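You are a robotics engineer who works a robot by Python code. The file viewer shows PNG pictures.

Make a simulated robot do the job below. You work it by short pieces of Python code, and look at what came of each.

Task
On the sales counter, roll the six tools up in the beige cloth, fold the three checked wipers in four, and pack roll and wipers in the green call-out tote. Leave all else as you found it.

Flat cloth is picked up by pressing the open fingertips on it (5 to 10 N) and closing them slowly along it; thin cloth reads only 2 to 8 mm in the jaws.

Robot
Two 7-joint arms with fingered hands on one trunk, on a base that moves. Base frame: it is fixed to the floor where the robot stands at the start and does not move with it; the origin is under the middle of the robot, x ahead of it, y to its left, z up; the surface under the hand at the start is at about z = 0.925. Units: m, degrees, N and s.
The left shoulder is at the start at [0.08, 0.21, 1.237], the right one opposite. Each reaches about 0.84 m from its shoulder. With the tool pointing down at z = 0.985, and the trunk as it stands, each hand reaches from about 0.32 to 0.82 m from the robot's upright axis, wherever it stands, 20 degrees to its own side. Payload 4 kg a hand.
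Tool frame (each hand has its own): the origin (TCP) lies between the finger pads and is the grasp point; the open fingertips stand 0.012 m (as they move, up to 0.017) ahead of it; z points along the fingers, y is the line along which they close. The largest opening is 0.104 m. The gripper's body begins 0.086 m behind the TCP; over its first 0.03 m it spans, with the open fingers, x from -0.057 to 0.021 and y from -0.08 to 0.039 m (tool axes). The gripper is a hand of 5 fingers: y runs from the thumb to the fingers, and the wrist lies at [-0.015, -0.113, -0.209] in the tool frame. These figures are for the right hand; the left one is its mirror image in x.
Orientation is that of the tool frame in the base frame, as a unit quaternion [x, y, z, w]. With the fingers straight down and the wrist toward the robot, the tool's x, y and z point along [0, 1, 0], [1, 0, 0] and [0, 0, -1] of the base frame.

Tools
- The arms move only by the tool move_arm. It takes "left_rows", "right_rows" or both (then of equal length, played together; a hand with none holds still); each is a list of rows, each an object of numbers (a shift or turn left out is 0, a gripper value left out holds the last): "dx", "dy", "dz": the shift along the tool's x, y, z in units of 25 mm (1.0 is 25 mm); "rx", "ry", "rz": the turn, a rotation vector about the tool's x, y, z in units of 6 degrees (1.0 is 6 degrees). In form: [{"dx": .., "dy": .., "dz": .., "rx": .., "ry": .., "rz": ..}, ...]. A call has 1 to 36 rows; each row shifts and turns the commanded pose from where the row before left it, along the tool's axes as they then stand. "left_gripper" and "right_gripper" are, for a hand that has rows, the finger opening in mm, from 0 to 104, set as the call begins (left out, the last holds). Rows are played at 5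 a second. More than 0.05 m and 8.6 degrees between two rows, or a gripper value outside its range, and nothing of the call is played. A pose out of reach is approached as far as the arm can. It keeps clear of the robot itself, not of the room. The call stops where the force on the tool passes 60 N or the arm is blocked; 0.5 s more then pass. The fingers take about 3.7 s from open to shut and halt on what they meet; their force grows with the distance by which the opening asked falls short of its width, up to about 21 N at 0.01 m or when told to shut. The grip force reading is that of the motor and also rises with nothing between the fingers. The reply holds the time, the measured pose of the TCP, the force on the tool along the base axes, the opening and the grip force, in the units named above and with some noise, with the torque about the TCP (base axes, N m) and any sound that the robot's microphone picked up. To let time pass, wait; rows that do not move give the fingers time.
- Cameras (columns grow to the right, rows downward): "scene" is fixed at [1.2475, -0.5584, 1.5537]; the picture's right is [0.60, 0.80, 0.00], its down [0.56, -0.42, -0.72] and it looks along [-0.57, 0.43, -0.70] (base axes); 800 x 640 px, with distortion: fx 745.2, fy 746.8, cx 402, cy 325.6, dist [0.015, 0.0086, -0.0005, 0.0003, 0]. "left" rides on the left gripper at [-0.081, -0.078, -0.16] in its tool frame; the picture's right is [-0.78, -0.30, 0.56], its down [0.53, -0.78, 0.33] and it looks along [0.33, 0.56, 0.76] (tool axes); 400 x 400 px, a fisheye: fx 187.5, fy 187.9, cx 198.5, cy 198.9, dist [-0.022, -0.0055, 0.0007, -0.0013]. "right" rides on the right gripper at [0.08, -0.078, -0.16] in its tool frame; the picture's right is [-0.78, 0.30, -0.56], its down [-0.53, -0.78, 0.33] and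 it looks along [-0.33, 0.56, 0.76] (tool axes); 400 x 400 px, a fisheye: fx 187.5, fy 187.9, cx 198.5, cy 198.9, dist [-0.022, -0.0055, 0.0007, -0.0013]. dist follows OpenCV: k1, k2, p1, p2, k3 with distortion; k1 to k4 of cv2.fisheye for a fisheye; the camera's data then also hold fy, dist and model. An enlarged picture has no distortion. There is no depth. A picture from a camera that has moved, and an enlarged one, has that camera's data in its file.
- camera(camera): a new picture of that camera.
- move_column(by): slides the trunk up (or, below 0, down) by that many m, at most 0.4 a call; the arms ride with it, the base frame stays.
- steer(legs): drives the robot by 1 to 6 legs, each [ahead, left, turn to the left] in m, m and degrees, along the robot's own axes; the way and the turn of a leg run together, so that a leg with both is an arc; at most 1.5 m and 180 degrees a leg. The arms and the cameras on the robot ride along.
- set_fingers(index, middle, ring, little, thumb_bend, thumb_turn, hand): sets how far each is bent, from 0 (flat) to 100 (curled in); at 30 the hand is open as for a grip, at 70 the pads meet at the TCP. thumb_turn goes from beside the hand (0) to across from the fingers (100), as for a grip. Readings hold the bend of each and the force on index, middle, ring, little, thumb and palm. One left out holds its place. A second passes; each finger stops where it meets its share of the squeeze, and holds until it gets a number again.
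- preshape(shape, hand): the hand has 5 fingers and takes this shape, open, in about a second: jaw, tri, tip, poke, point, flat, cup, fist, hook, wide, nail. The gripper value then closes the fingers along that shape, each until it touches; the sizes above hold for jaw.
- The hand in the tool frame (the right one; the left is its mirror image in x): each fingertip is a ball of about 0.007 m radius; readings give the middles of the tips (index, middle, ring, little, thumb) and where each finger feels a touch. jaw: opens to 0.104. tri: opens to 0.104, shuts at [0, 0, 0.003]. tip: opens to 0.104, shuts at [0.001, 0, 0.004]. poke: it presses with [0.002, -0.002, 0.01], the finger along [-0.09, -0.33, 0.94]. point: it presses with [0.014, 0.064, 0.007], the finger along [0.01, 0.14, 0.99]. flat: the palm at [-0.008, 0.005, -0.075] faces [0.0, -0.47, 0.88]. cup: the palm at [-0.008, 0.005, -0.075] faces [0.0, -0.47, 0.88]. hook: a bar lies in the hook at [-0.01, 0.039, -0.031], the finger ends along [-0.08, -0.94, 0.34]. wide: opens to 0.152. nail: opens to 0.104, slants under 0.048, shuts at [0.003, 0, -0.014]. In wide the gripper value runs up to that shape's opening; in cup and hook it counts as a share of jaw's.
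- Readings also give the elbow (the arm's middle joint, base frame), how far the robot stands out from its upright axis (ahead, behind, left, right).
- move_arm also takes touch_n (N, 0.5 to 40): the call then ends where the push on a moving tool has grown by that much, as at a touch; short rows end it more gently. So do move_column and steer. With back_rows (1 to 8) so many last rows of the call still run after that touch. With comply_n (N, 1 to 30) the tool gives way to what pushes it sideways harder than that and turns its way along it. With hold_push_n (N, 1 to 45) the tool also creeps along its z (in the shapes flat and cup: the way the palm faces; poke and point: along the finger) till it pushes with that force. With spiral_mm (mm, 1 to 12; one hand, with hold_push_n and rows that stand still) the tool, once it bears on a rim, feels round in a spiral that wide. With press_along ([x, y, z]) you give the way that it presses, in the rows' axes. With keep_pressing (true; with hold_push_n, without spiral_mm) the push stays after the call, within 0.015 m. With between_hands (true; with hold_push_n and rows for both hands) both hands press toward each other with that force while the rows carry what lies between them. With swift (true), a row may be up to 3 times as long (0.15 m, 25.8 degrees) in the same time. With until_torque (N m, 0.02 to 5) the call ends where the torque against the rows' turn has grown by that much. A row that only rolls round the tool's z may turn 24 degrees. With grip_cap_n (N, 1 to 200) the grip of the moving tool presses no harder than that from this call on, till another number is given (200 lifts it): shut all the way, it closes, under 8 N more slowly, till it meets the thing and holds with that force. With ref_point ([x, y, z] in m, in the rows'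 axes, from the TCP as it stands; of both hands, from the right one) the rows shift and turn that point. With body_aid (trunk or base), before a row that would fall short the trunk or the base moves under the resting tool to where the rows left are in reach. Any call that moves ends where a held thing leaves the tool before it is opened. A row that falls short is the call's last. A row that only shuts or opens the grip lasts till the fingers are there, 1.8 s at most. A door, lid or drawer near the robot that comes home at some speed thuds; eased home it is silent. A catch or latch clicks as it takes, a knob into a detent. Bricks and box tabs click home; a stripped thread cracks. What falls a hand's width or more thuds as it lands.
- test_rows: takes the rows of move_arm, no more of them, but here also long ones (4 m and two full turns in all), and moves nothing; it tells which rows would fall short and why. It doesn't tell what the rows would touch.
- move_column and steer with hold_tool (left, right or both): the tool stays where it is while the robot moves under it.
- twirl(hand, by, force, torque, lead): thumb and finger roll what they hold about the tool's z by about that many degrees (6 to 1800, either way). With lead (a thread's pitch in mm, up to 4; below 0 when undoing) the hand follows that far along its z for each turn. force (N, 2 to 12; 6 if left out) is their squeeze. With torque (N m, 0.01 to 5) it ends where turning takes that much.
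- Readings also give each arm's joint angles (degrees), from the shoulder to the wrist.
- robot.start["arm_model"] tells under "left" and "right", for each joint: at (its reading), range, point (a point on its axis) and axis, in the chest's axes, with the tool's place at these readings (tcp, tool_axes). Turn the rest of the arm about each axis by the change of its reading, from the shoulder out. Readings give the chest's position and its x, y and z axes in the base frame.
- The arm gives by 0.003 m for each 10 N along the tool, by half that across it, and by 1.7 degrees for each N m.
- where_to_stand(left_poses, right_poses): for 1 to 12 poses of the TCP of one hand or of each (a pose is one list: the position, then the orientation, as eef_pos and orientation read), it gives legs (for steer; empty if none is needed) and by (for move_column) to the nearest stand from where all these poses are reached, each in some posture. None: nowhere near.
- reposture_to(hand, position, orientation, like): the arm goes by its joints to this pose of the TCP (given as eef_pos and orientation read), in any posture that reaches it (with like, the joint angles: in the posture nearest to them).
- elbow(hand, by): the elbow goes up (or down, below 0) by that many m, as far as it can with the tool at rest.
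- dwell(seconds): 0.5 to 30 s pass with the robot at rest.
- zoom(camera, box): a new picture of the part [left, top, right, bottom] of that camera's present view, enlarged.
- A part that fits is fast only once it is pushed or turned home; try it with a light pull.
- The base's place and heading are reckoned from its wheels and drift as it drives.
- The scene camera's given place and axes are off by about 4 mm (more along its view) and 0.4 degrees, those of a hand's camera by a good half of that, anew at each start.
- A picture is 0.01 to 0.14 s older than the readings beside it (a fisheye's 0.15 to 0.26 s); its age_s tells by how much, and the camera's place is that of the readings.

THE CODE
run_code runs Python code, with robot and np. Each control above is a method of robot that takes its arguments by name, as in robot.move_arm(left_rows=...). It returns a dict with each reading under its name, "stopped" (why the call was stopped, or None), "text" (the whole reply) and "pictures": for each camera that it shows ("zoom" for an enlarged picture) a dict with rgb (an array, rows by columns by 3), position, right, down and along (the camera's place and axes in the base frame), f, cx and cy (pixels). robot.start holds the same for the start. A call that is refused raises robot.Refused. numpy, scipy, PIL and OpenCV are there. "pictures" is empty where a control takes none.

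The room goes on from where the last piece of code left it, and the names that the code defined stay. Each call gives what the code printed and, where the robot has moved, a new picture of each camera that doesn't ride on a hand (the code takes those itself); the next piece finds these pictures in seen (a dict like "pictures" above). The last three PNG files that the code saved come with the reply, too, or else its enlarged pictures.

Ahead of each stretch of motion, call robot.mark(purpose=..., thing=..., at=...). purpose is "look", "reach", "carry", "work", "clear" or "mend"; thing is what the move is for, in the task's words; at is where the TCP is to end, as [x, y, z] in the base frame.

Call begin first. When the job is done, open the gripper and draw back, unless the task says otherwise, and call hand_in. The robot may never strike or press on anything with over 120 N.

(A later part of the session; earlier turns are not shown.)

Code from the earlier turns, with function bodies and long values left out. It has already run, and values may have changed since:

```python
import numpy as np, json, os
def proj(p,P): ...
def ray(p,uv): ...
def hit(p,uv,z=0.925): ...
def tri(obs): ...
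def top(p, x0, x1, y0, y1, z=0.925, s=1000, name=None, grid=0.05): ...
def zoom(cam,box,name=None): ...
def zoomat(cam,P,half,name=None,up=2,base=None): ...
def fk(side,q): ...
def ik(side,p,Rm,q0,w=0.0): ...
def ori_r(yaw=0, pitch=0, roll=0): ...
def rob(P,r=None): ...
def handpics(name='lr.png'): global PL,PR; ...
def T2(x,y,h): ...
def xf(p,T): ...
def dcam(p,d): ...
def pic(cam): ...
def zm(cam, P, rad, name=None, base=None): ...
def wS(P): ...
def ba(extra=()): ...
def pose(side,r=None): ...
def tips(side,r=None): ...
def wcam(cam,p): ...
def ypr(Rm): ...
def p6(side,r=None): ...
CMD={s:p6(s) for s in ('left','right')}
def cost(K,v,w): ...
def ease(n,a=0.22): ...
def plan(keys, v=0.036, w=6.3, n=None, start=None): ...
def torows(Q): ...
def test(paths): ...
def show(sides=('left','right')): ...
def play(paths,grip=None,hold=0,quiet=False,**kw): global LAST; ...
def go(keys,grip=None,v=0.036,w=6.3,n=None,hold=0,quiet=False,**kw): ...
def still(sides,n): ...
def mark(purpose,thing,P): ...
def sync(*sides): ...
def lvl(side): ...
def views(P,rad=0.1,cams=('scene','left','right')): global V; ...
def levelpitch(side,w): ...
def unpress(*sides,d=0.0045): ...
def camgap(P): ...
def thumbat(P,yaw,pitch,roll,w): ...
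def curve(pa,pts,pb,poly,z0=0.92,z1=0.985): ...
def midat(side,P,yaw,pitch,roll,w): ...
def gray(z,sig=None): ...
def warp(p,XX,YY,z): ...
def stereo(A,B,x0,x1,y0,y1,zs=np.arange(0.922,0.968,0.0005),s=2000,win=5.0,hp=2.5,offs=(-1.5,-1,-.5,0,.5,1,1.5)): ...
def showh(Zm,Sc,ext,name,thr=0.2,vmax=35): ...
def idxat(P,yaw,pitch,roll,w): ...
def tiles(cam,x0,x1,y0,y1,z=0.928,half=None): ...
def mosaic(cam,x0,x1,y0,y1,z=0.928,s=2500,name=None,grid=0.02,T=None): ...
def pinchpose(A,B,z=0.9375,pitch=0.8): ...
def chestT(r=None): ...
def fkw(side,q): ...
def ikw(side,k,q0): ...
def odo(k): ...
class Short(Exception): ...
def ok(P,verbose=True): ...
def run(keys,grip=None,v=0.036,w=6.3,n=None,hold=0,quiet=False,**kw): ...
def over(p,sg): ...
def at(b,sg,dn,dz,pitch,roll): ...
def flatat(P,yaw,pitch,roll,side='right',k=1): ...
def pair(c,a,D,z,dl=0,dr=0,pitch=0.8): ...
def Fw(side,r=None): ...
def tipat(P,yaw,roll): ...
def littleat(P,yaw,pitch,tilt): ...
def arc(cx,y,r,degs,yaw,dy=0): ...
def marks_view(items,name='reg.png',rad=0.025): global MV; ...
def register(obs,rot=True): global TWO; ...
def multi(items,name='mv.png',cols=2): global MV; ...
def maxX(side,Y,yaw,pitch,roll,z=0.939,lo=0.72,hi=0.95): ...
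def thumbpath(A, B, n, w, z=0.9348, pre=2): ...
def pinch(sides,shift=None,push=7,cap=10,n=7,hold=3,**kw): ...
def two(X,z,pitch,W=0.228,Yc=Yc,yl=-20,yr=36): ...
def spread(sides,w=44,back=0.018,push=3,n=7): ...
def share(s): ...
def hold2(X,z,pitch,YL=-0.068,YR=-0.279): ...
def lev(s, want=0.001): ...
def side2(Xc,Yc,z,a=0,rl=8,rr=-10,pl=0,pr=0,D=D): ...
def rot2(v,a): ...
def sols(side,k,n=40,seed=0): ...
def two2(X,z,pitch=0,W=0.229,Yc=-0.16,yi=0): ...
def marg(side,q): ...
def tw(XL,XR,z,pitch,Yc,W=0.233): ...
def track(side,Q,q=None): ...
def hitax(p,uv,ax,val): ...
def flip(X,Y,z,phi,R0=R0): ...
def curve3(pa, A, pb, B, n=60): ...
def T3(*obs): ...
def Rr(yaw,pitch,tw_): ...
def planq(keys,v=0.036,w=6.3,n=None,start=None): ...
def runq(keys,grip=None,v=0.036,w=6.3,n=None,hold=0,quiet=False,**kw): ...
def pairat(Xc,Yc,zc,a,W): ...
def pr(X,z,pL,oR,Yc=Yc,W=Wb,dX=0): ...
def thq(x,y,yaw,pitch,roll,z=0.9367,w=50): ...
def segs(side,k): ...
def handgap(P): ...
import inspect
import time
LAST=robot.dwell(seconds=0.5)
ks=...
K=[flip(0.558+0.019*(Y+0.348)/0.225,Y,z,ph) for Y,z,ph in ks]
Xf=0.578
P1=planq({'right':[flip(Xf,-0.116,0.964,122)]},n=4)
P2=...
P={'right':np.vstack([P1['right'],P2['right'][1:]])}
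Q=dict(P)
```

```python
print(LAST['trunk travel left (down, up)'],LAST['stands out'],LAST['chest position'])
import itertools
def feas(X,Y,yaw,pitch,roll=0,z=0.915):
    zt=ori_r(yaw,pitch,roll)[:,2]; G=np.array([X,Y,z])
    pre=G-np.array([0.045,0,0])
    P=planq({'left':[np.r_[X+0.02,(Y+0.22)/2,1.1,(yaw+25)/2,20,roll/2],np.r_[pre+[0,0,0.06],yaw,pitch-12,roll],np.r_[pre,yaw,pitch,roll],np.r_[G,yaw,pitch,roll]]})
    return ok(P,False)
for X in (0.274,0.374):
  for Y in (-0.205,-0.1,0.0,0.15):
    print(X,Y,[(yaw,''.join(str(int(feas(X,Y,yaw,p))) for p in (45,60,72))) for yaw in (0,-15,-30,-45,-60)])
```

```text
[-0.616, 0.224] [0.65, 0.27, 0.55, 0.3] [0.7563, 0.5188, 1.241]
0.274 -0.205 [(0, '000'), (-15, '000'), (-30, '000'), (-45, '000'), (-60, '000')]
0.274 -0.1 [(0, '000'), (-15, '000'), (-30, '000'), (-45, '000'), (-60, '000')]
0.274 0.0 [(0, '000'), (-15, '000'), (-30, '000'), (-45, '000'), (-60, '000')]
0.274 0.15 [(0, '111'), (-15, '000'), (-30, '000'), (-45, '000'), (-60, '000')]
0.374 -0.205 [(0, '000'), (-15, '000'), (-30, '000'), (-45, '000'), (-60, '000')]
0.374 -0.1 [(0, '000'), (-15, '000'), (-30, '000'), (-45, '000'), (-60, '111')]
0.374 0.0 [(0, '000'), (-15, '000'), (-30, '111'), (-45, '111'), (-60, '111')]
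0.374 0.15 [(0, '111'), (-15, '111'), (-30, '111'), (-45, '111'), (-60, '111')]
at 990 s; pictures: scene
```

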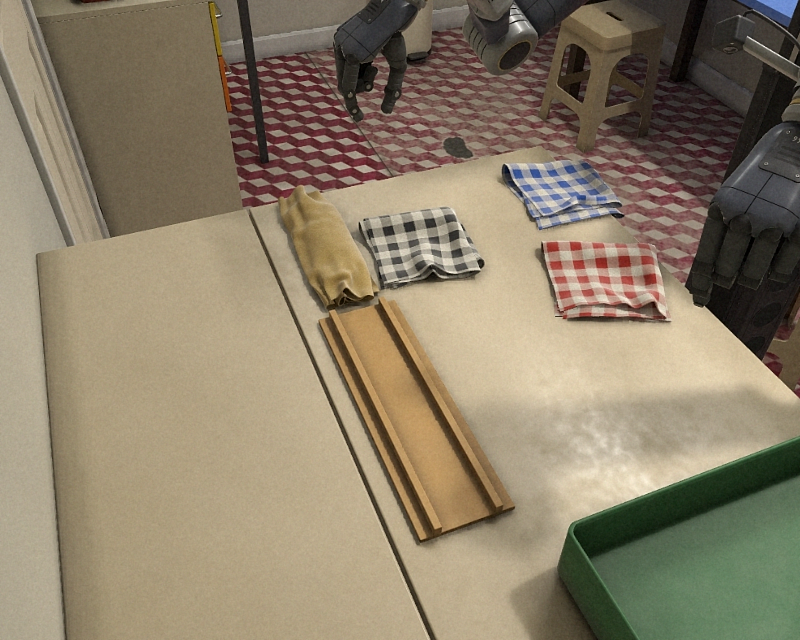

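```python
def feasP(X,Y,yaw,pitch,roll=0,z=0.915,back=0.04):
    G=np.array([X,Y,z]); pre=G-np.array([back,0,0])
    return planq({'left':[np.r_[X+0.04,(Y+0.22)/2,1.1,(yaw+25)/2,20,roll/2],np.r_[pre+[0.005,0,0.06],yaw,pitch-12,roll],np.r_[pre,yaw,pitch,roll],np.r_[G,yaw,pitch,roll]]})
for a in [(0.274,0.0,-45,60),(0.274,0.15,-15,60),(0.274,-0.205,-60,60)]:
    print(a); ok(feasP(*a))
for Y in (0.05,0.1,0.13,0.16,0.19):
    print(Y,[(yaw,''.join(str(int(ok(feasP(0.274,Y,yaw,p),False))) for p in (45,60,72))) for yaw in (20,10,0,-10,-20)])
```

```text
(0.274, 0.0, -45, 60)
left hand would fall short: row 11, 12, 13, 14, 15, 16, 17 (row 11: joint 1, 6 at its end (1 is at the shoulder); short by 0.02 m and 5.0 degrees; another posture of the arm reaches the last pose; with body_aid the robot looks for a place from which the rows are in reach)
(0.274, 0.15, -15, 60)
(0.274, -0.205, -60, 60)
left hand would fall short: row 8, 9, 10, 11, 12, 13, 14, 15, 16, 17, 18, 19, 20 (row 8: the arm would meet the robot's body; short by 0.027 m and 5.0 degrees; another posture of the arm reaches the last pose; with body_aid the robot looks for a place from which the rows are in reach)
0.05 [(20, '000'), (10, '000'), (0, '000'), (-10, '000'), (-20, '000')]
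0.1 [(20, '000'), (10, '000'), (0, '000'), (-10, '000'), (-20, '001')]
0.13 [(20, '000'), (10, '000'), (0, '000'), (-10, '111'), (-20, '001')]
0.16 [(20, '000'), (10, '000'), (0, '111'), (-10, '011'), (-20, '000')]
0.19 [(20, '000'), (10, '111'), (0, '111'), (-10, '011'), (-20, '000')]
at 990 s; pictures: scene
```

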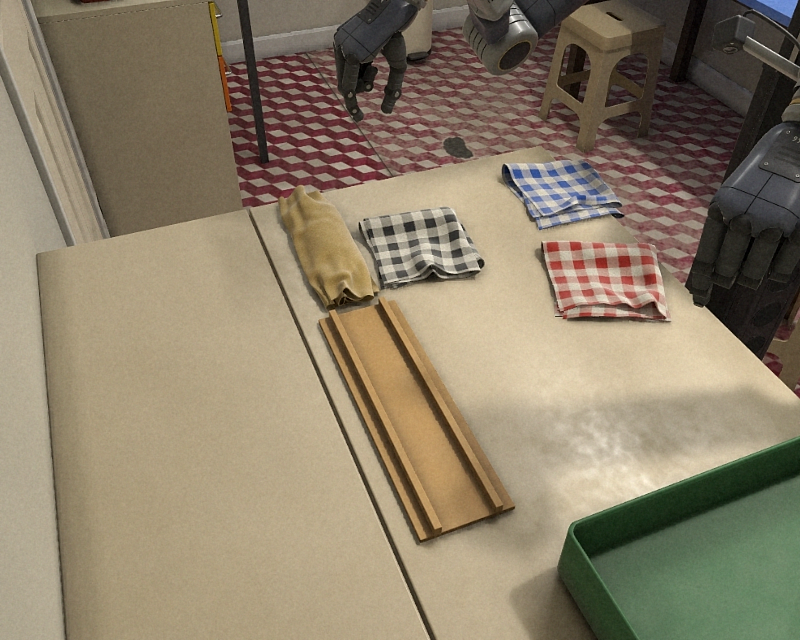

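```python
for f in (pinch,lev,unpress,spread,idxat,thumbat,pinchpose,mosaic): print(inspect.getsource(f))
mosaic('scene',0.2,0.8,-0.4,0.15,0.935,name='m1.png')
multi([('scene',(0.38,0.0,0.935),0.10),('scene',(0.33,-0.2,0.935),0.10),('right',(0.33,-0.2,0.935),0.11),('left',(0.38,0.0,0.935),0.12)])
```

```text
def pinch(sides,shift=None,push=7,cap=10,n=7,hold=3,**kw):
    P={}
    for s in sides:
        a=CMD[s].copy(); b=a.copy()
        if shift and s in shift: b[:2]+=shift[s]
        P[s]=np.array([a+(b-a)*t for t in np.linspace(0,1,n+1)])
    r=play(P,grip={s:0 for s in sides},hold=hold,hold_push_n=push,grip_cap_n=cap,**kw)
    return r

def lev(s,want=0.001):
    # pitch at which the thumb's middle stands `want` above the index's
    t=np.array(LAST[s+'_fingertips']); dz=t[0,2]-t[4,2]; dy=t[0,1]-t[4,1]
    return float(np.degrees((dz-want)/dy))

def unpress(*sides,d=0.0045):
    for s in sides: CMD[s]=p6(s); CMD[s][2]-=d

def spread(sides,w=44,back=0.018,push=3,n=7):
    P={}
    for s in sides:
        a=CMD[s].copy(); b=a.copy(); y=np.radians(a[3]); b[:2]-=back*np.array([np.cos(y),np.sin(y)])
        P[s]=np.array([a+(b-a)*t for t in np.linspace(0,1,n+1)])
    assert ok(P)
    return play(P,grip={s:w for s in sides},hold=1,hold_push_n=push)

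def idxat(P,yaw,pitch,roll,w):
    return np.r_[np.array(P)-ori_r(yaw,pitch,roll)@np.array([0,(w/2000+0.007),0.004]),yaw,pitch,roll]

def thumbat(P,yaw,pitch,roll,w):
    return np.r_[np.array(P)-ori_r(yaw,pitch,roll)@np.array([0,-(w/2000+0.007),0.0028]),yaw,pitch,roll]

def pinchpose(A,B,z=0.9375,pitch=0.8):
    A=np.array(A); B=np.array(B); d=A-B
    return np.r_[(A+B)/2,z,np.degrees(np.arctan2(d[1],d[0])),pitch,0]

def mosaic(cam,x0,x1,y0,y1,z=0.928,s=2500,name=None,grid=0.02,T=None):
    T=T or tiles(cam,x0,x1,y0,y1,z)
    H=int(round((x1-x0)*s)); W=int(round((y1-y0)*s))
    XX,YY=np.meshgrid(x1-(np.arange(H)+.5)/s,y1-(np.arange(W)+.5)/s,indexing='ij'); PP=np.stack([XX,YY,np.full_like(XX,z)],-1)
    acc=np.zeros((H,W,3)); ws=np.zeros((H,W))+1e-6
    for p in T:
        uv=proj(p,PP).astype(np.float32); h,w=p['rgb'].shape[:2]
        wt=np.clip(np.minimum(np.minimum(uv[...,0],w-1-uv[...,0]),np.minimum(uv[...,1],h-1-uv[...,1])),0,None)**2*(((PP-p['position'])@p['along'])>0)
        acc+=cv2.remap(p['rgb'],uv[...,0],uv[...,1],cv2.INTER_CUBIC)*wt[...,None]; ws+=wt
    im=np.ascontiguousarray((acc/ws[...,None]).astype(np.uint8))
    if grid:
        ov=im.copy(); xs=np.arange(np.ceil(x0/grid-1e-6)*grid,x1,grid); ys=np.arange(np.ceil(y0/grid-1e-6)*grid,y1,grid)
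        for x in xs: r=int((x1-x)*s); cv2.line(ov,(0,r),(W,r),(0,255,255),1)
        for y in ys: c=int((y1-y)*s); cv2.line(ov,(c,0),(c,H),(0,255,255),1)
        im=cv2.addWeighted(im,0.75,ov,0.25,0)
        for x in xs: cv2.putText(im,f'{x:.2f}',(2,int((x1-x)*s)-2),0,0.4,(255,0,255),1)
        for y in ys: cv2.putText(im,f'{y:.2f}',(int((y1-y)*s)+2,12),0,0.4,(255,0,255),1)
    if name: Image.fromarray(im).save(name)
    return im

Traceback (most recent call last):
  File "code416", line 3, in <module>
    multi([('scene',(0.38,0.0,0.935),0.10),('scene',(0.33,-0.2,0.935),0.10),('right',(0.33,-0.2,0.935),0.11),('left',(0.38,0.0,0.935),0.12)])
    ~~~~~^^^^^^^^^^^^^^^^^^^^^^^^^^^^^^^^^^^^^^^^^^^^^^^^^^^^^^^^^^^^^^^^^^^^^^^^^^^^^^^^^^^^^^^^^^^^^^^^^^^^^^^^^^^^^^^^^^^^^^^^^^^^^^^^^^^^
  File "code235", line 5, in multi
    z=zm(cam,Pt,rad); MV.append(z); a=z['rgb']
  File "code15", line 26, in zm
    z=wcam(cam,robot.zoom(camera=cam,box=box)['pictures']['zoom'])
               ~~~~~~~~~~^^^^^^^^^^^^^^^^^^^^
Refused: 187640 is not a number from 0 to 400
at 990 s; pictures: m1.png
```

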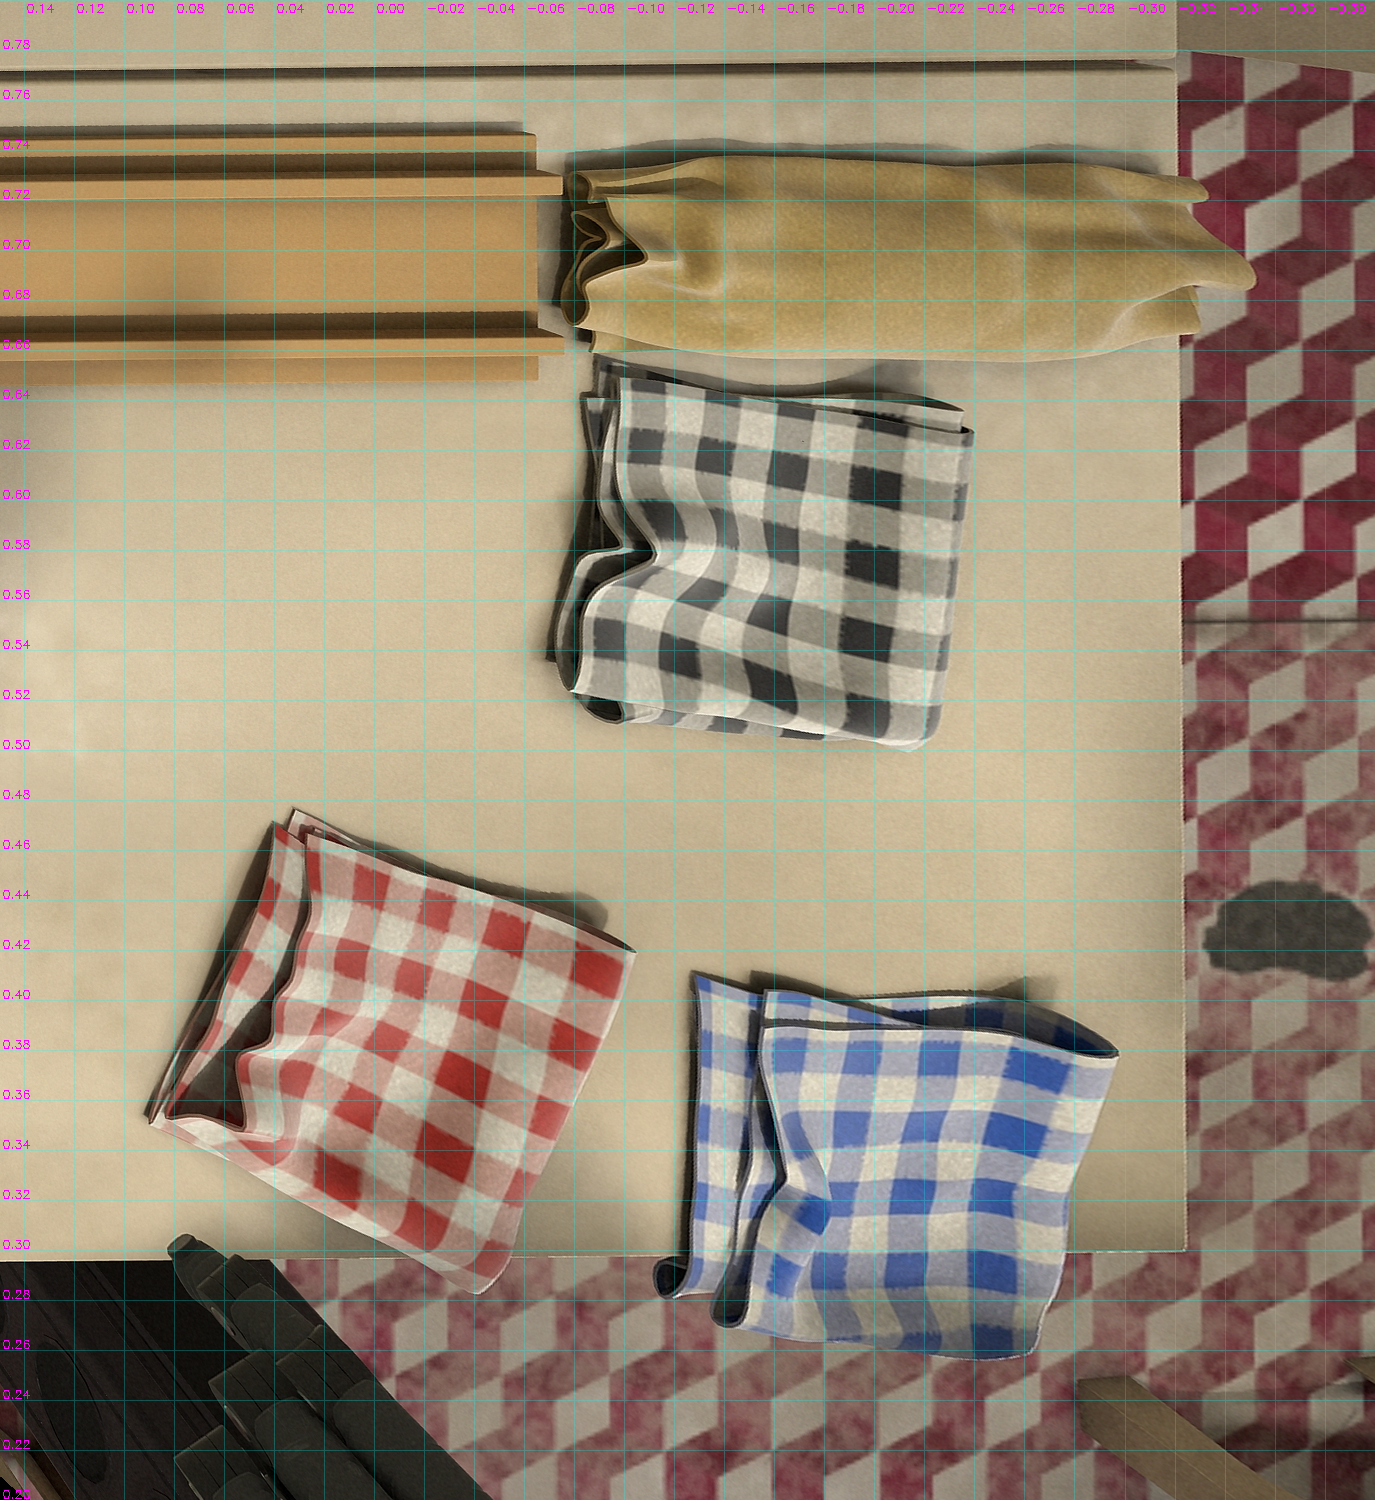

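```python
multi([('scene',(0.55,0.36,0.96),0.12),('left',(0.42,0.4,0.96),0.16),('left',(0.33,0.4,0.96),0.1),('left',(0.38,0.0,0.935),0.09)])
```

```text
at 990 s; pictures: mv.png
```

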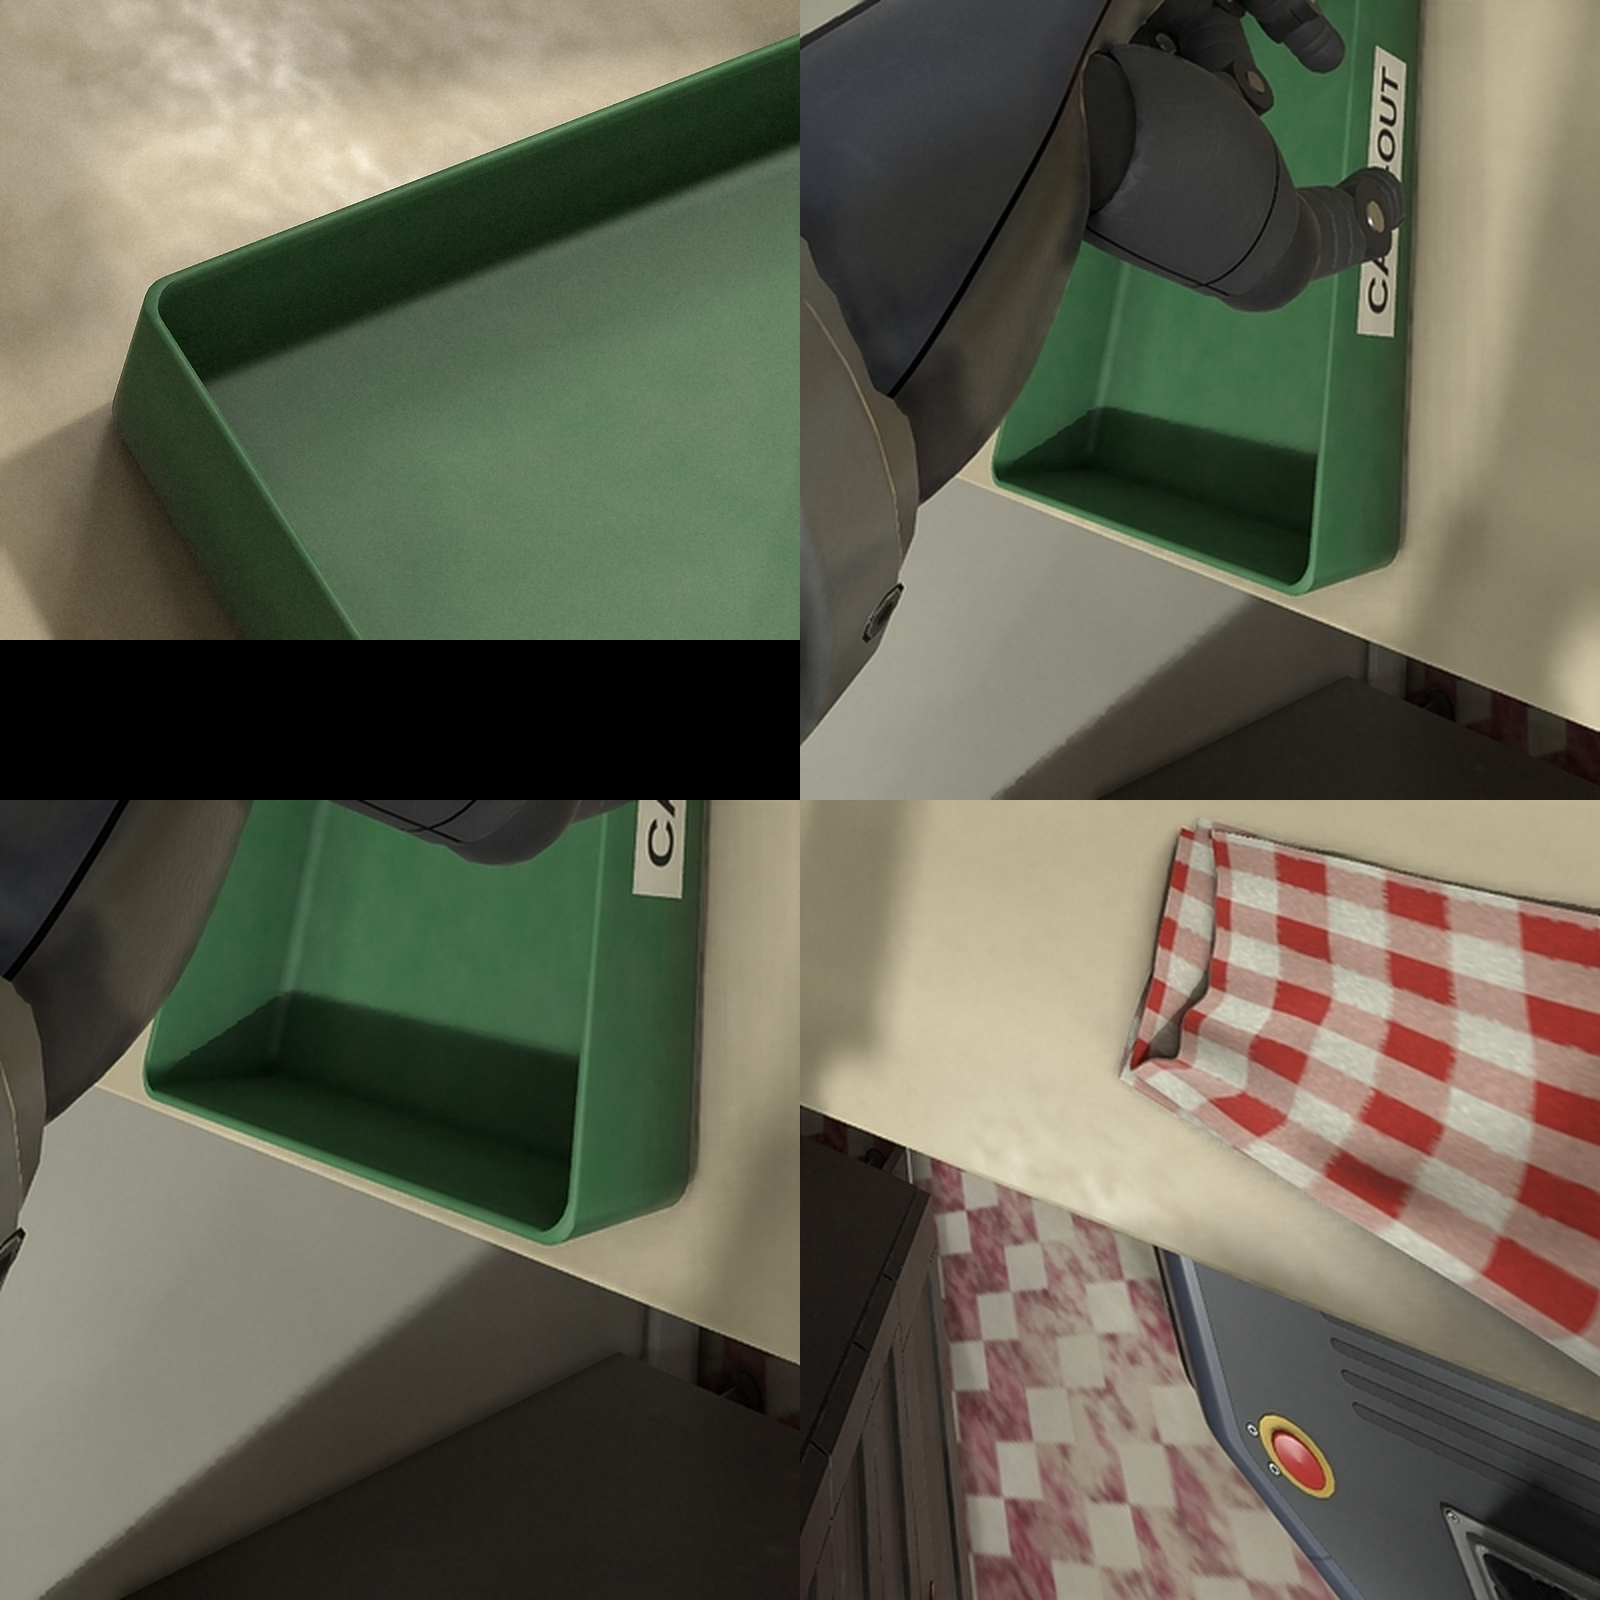

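```python
for nm,i,uv,z in [('far R top outer',0,(145,283),0.993),('far R bottom',0,(110,415),0.925),('R rim near',0,(799,38),0.993),('far rim',0,(355,639),0.993),('R inner floor',0,(205,385),0.93),('R inner floor2',0,(799,145),0.93),
   ('near R top',2,(570,455),0.993),('near R bottom',2,(693,395),0.925),('near L top',2,(140,295),0.993),('near L floor',2,(270,272),0.93),('L floor far',2,(320,10),0.93),('R rim',2,(607,5),0.993),('R bottom',2,(700,5),0.925),('edge',2,(100,287),0.925),('edge',2,(799,560),0.925)]:
    print(nm,np.round(hit(MV[i],uv,z),3))
```

```text
far R top outer [0.633 0.313 0.993]
far R bottom [0.636 0.318 0.925]
R rim near [0.385 0.311 0.993]
far rim [0.636 0.425 0.993]
R inner floor [0.605 0.322 0.93 ]
R inner floor2 [0.362 0.318 0.93 ]
near R top [0.311 0.313 0.993]
near R bottom [0.316 0.312 0.925]
near L top [0.307 0.539 0.993]
near L floor [0.312 0.536 0.93 ]
L floor far [0.425 0.538 0.93 ]
R rim [0.432 0.314 0.993]
R bottom [0.439 0.318 0.925]
edge [0.28  0.677 0.925]
edge [0.284 0.273 0.925]
at 990 s; pictures: none, as the robot has not moved
```

```python
def okk(side,keys,verbose=False): 
    P=planq({side:[np.array(k,float) for k in keys]}); return ok(P,verbose)
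for nm,(x,y),yaws in [('red',(0.368,-0.052),(-112,68)),('black',(0.572,-0.213),(-96,84)),('blue',(0.335,-0.258),(-98,82))]:
    for yw in yaws:
        print(nm,yw,okk('left',[((x+0.46)/2,(y+0.22)/2,1.1,(yw+25)/2,0,0),(x,y,1.0,yw,0,0),(x,y,0.937,yw,0,0)],True))
for x in (0.395,0.555):
    for yw in (90,70):
        print('lay',x,yw,okk('left',[(x,0.27,1.1,yw,0,0),(x,0.36,1.03,yw,-10,0),(x,0.44,0.95,yw,-15,0)],True))
```

```text
red -112 True
red 68 True
black -96 True
left hand would fall short: row 12, 13, 14, 15, 16 (row 12: the arm would meet the other arm; short by 0.017 m and 2.0 degrees; no clear posture reaches the last pose from here; it does with the base 0.1 m ahead and 0.0 to the left; it does with the tool turned by [-14.0, 5.0, 0.0] degrees about the base axes; with body_aid the robot looks for a place from which the rows are in reach)
black 84 False
blue -98 True
left hand would fall short: row 8, 9, 10, 11, 12, 13, 14, 15 (row 8: the arm would meet the robot's body; short by 0.013 m and 1.0 degrees; the last pose is in reach with the trunk moved by -0.05 m; with body_aid the robot looks for a place from which the rows are in reach)
blue 82 False
lay 0.395 90 True
lay 0.395 70 True
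lay 0.555 90 True
lay 0.555 70 True
at 990 s; pictures: scene
```

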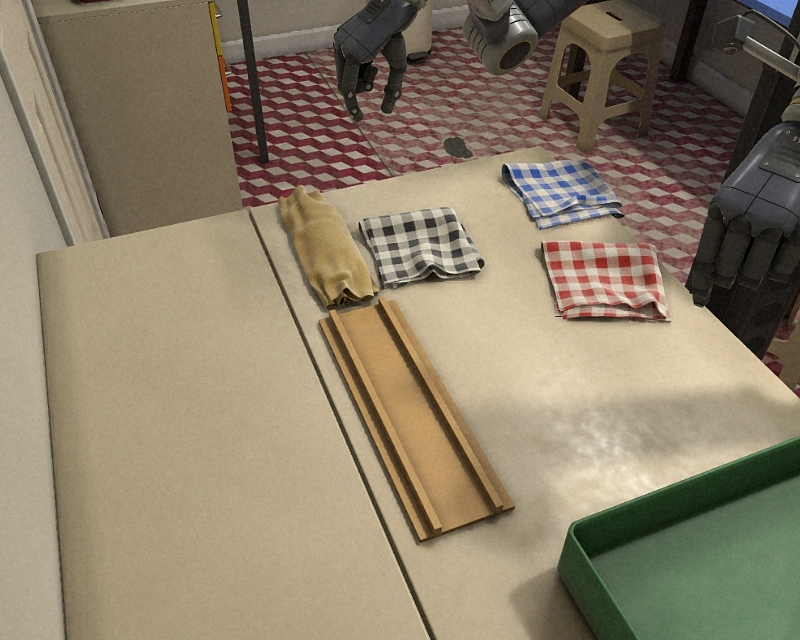

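```python
P=planq({'left':[(0.41,0.06,1.08,50,2,0),(0.366,-0.056,0.985,68,0,0)]})
Q=dict(P); Q['right']=np.array([CMD['right']]*len(P['left'])); print(handgap(Q).min(),ok(P))
mark('reach','red checked wiper',(0.366,-0.056,0.937))
play(P,grip={'left':32})
multi([('scene',(0.37,-0.03,0.94),0.10),('left',(0.37,-0.04,0.935),0.1)])
print(tips('left'),lev('left'))
```

```text
0.086 True
left [ 0.3652 -0.0557  0.9852 68.2409  0.2555  0.5128] err mm [-0.8  0.3  0.2] F [-0.4, -0.5, 1.5] open 0.0341 grip 0.0 ff [0.1, 0.1, 0.1, 0.0, 0.1, 0.1] elbow [0.352 0.12  1.301] q [18.6, 100.4, -107.9, 115.6, 81.9, -105.5, 163.8]
  | left joints allow a turn about the tool's z of: [40.0, -10.0]
[[ 0.3737 -0.0343  0.9816]
 [ 0.3555 -0.057   1.0323]
 [ 0.3393 -0.0538  1.0409]
 [ 0.3296 -0.0503  1.0479]
 [ 0.3569 -0.0772  0.9816]] -0.9942868462140098
at 993 s; pictures: scene, mv.png
```

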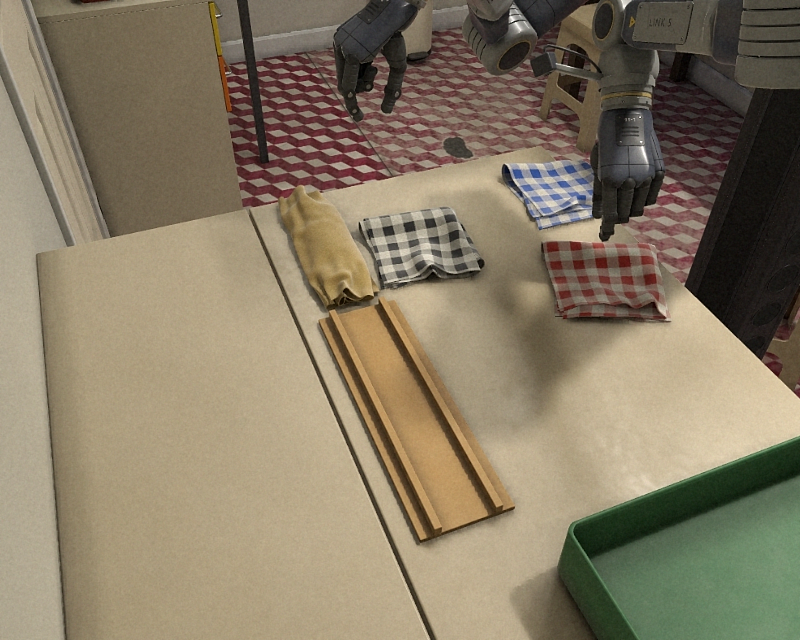

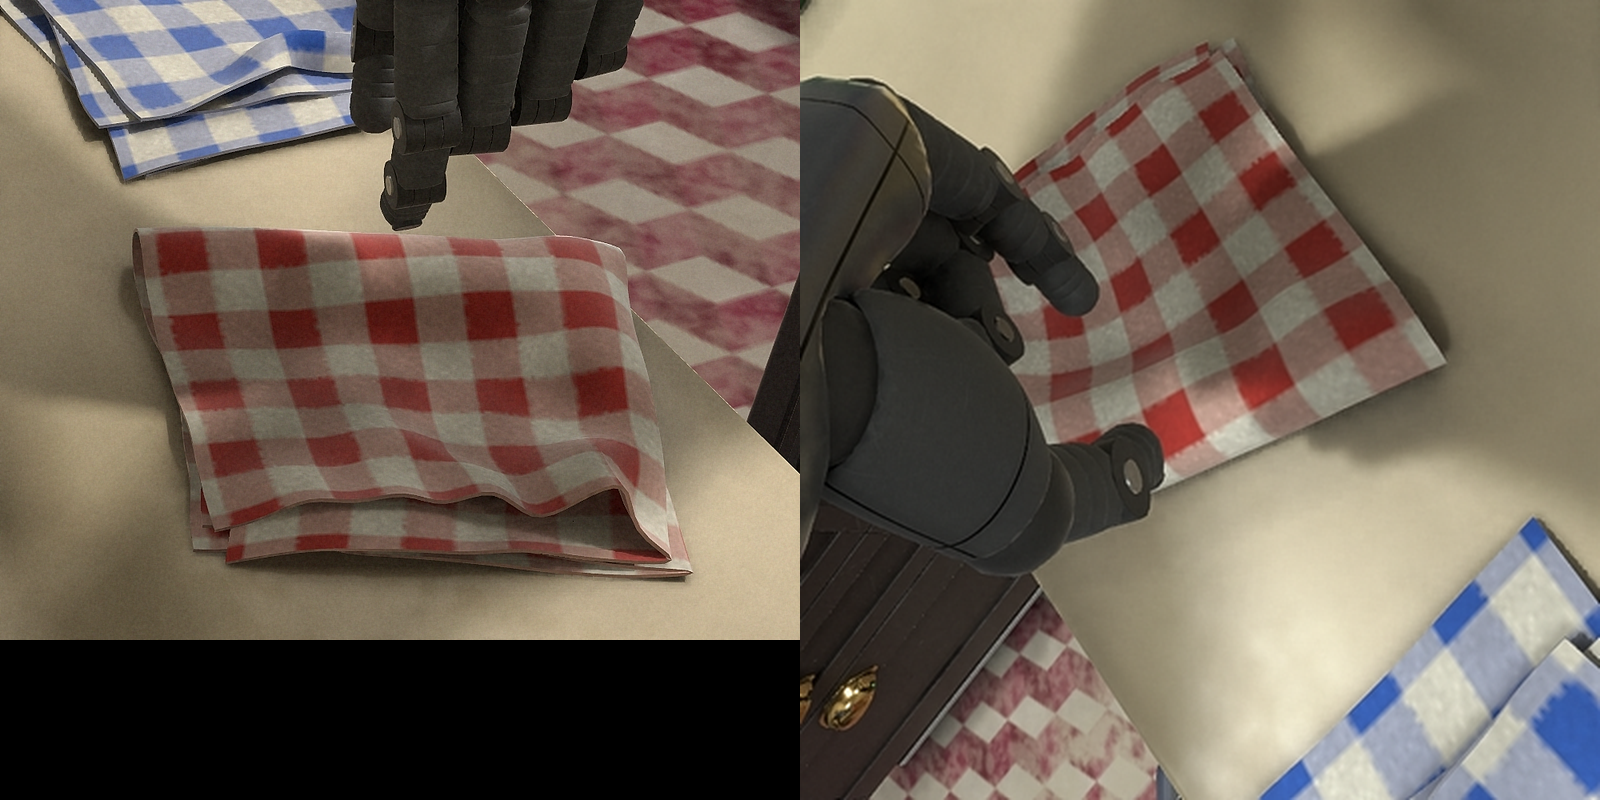

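```python
for uv in [(647,365),(500,432),(360,490)]: print(np.round(hit(MV[1],uv,0.935),4),np.round(hit(MV[1],uv,0.945),4))
print('far corner',T3((135,230),(1447,365)),T3((138,232),(1420,325)))
print('check corners',T3((414,292),(1198,320)),T3((417,343),(1178,260)))
print(np.round(hit(MV[0],(400,231),0.935),4),np.round(hit(MV[0],(400,231),0.945),4))
```

```text
[ 0.4176 -0.105   0.935 ] [ 0.4172 -0.1076  0.945 ]
[ 0.3801 -0.0881  0.935 ] [ 0.3816 -0.0915  0.945 ]
[ 0.3397 -0.0683  0.935 ] [ 0.3431 -0.0726  0.945 ]
far corner (array([ 0.418 , -0.1049,  0.9335]), array([0.5, 0.5])) (array([ 0.4223, -0.0961,  0.9402]), array([1., 1.]))
check corners (array([ 0.3739, -0.0396,  0.9414]), array([12.1, 12.1])) (array([ 0.3841, -0.0201,  0.9397]), array([11.4, 11.4]))
[ 0.3419 -0.0733  0.935 ] [ 0.3508 -0.0627  0.945 ]
at 993 s; pictures: none, as the robot has not moved
```

```python
n_=np.array([np.cos(np.radians(65)),np.sin(np.radians(65))]); c=np.array([0.353,-0.0745])+0.011*n_
runq({'left':[(c[0],c[1],0.96,65.5,1.5,0),(c[0],c[1],0.9385,65,1.8,0)]},v=0.015,hold=1)
print(tips('left'))
multi([('scene',(0.37,-0.04,0.94),0.09),('left',(0.37,-0.05,0.935),0.08)])
```

```text
left [ 0.3563 -0.0637  0.9389 65.1624  2.0409  0.3138] err mm [-1.4  0.8  0.4] F [0.6, 0.7, 2.2] open 0.0341 grip 0.0 ff [0.0, 0.1, 0.0, 0.0, 0.1, 0.0] elbow [0.366 0.088 1.285] q [11.9, 96.5, -118.0, 114.5, 76.4, -100.2, 169.0]
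  | left joints allow a turn about the tool's z of: [60.0, -10.0]
[[ 0.366  -0.0428  0.936 ]
 [ 0.3458 -0.0658  0.9858]
 [ 0.3297 -0.062   0.9942]
 [ 0.32   -0.0581  1.0012]
 [ 0.3469 -0.0847  0.9346]]
at 994 s; pictures: scene, mv.png
```

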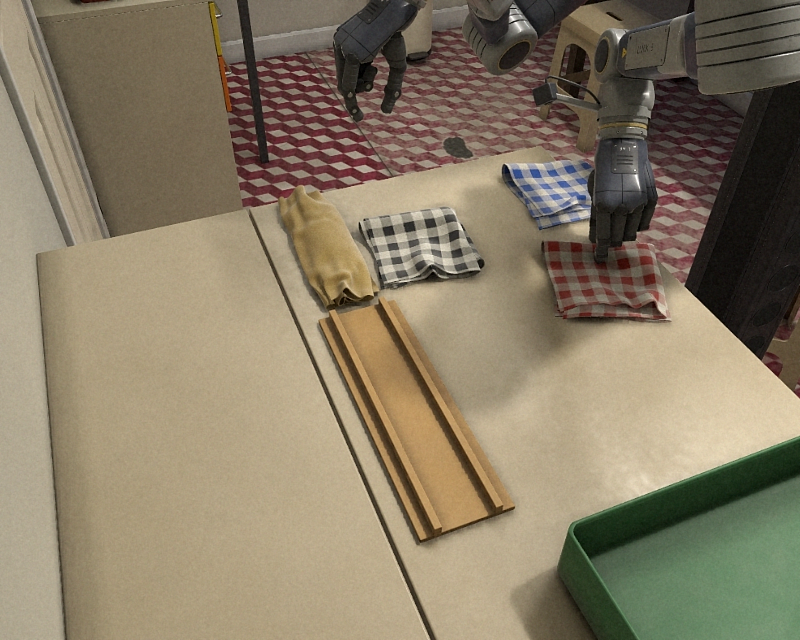

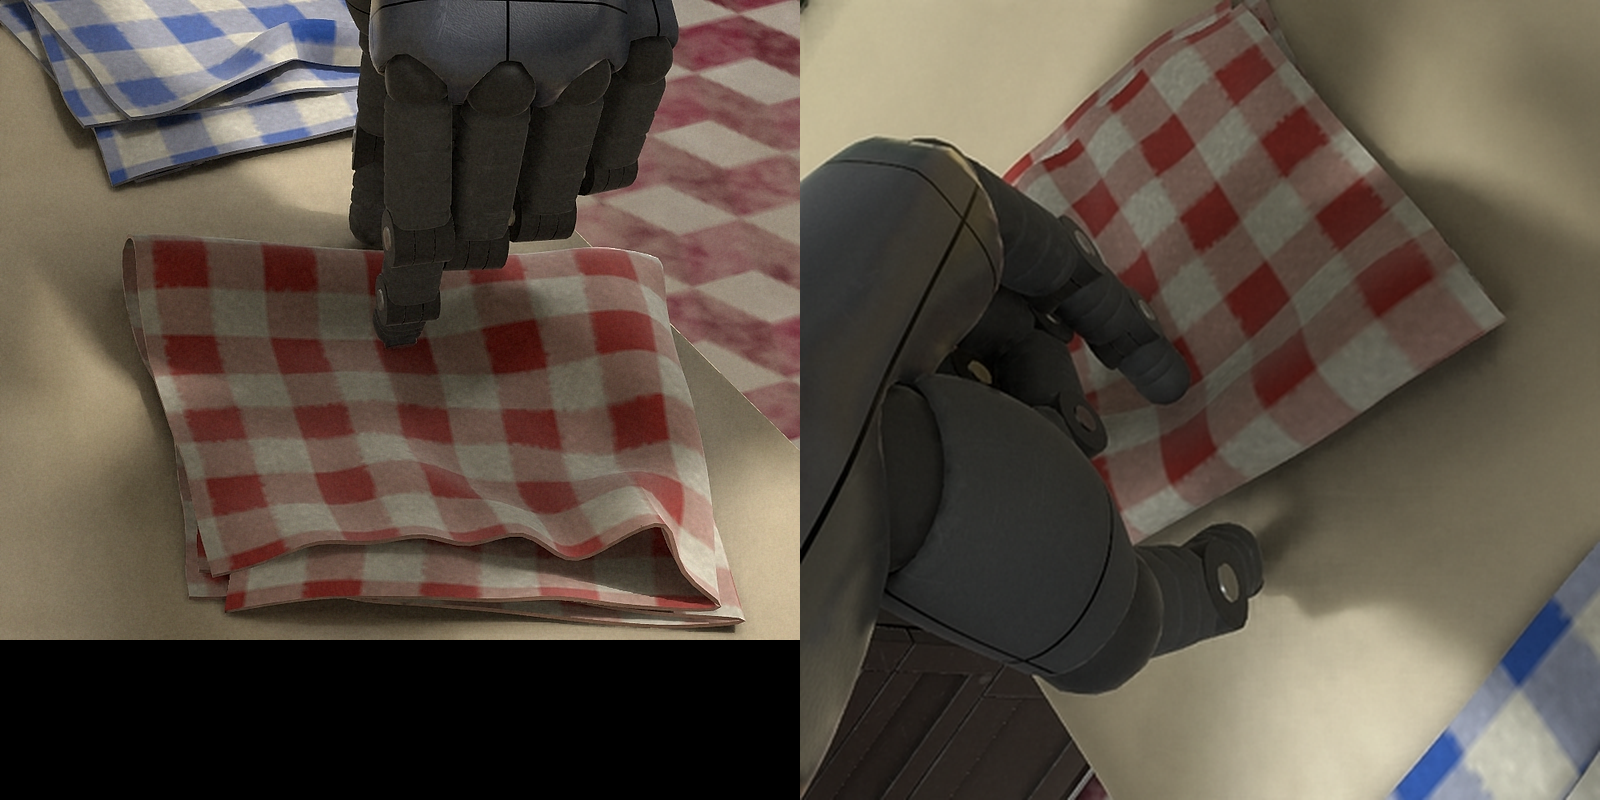

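```python
mark('work','red checked wiper',np.r_[CMD['left'][:2]+0.016*n_,0.937])
pinch(['left'],{'left':0.016*n_},push=5,cap=10,n=7,hold=4)
print(tips('left'))
multi([('scene',(0.37,-0.04,0.94),0.09),('left',(0.37,-0.05,0.935),0.08)])
```

```text
left [ 0.3639 -0.0488  0.9396 65.3173  2.0976  0.1589] err mm [-0.5  1.2  1.1] F [-0.8, 1.3, 4.7] open 0.0 grip 10.0 ff [0.0, 0.0, 0.1, 0.0, 0.0, 0.1] elbow [0.361 0.104 1.289] q [15.2, 97.3, -118.7, 115.2, 74.7, -99.0, 166.7]
  | left joints allow a turn about the tool's z of: [50.0, -10.0]
[[ 0.3686 -0.0459  0.935 ]
 [ 0.3537 -0.0507  0.9935]
 [ 0.3379 -0.0463  0.9994]
 [ 0.3272 -0.0431  1.0062]
 [ 0.3592 -0.0568  0.9351]]
at 997 s; pictures: scene, mv.png
```

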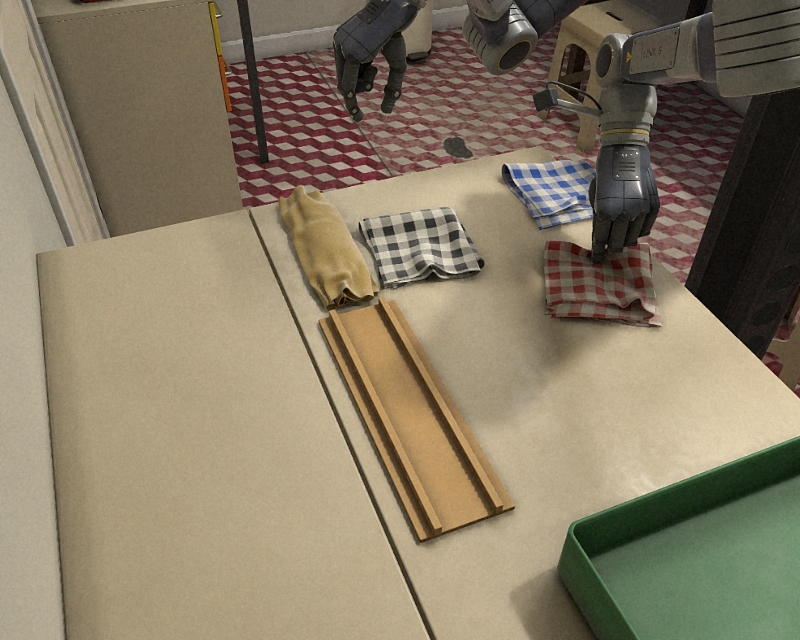

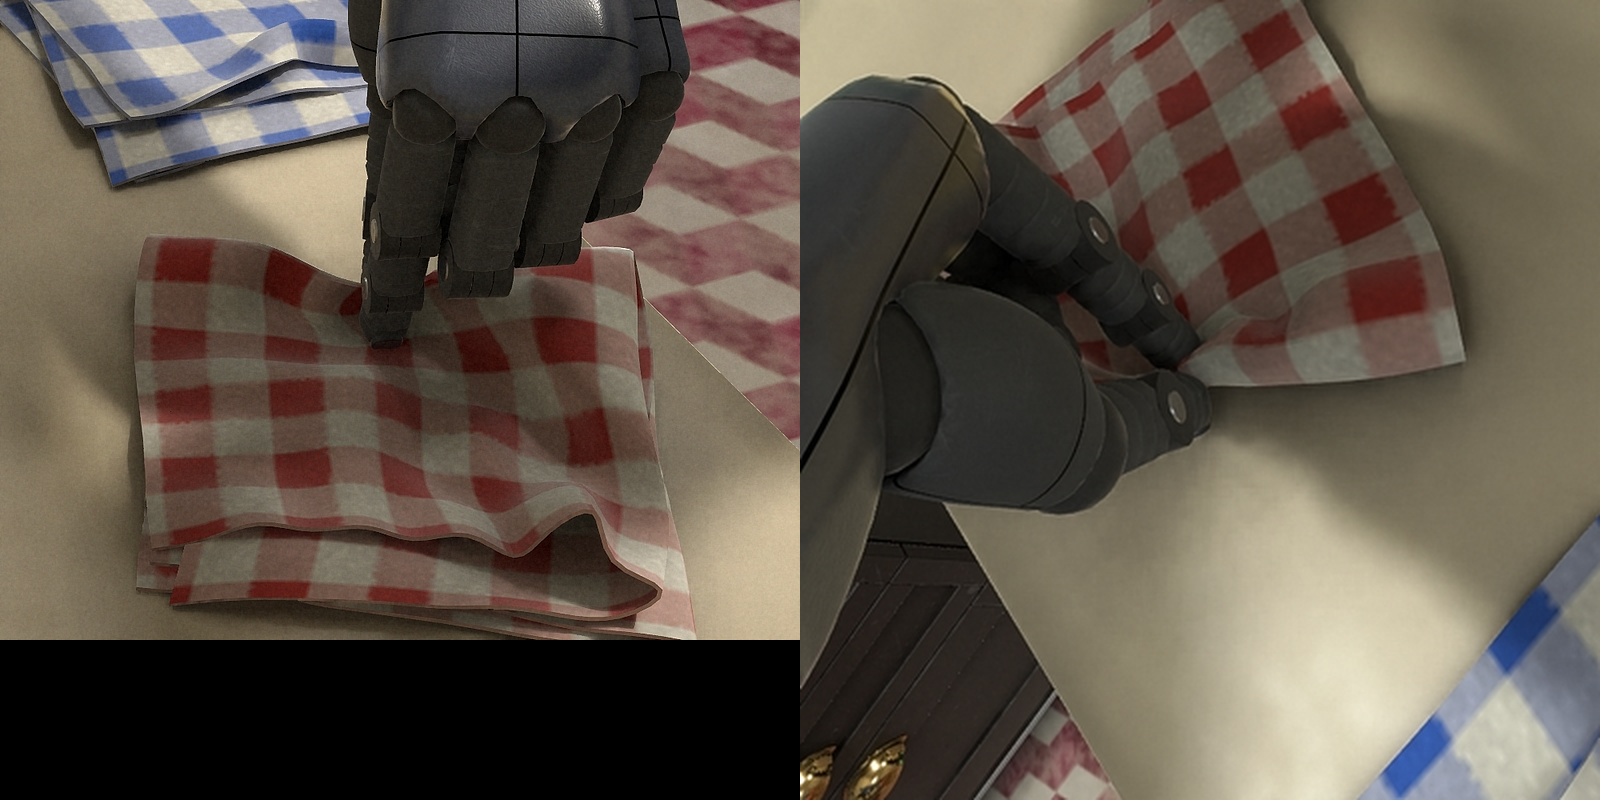

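```python
unpress('left',d=0.002); CMD['left'][3:]=(65,1.8,0)
p=CMD['left'][:2]
mark('carry','red checked wiper',(0.555,0.44,0.955))
runq({'left':[(p[0]+0.002*n_[0],p[1]+0.002*n_[1],0.96,65,2,0),(p[0]+0.012*n_[0],p[1]+0.012*n_[1],1.0,65,2,0)]},v=0.015)
multi([('scene',(0.38,-0.02,0.96),0.10),('left',(0.38,-0.02,0.96),0.09)])
```

```text
left [ 0.3688 -0.0377  1.0011 65.3146  2.4022  0.2697] err mm [-0.2  0.2  1.1] F [0.0, 1.4, -0.8] open 0.0 grip 10.8 ff [0.1, 0.0, 0.0, 0.0, 0.0, 0.0] elbow [0.341 0.126 1.333] q [20.5, 106.4, -109.4, 118.7, 82.9, -102.9, 160.8]
  | left joints allow a turn about the tool's z of: [20.0, -20.0]
at 998 s; pictures: scene, mv.png
```

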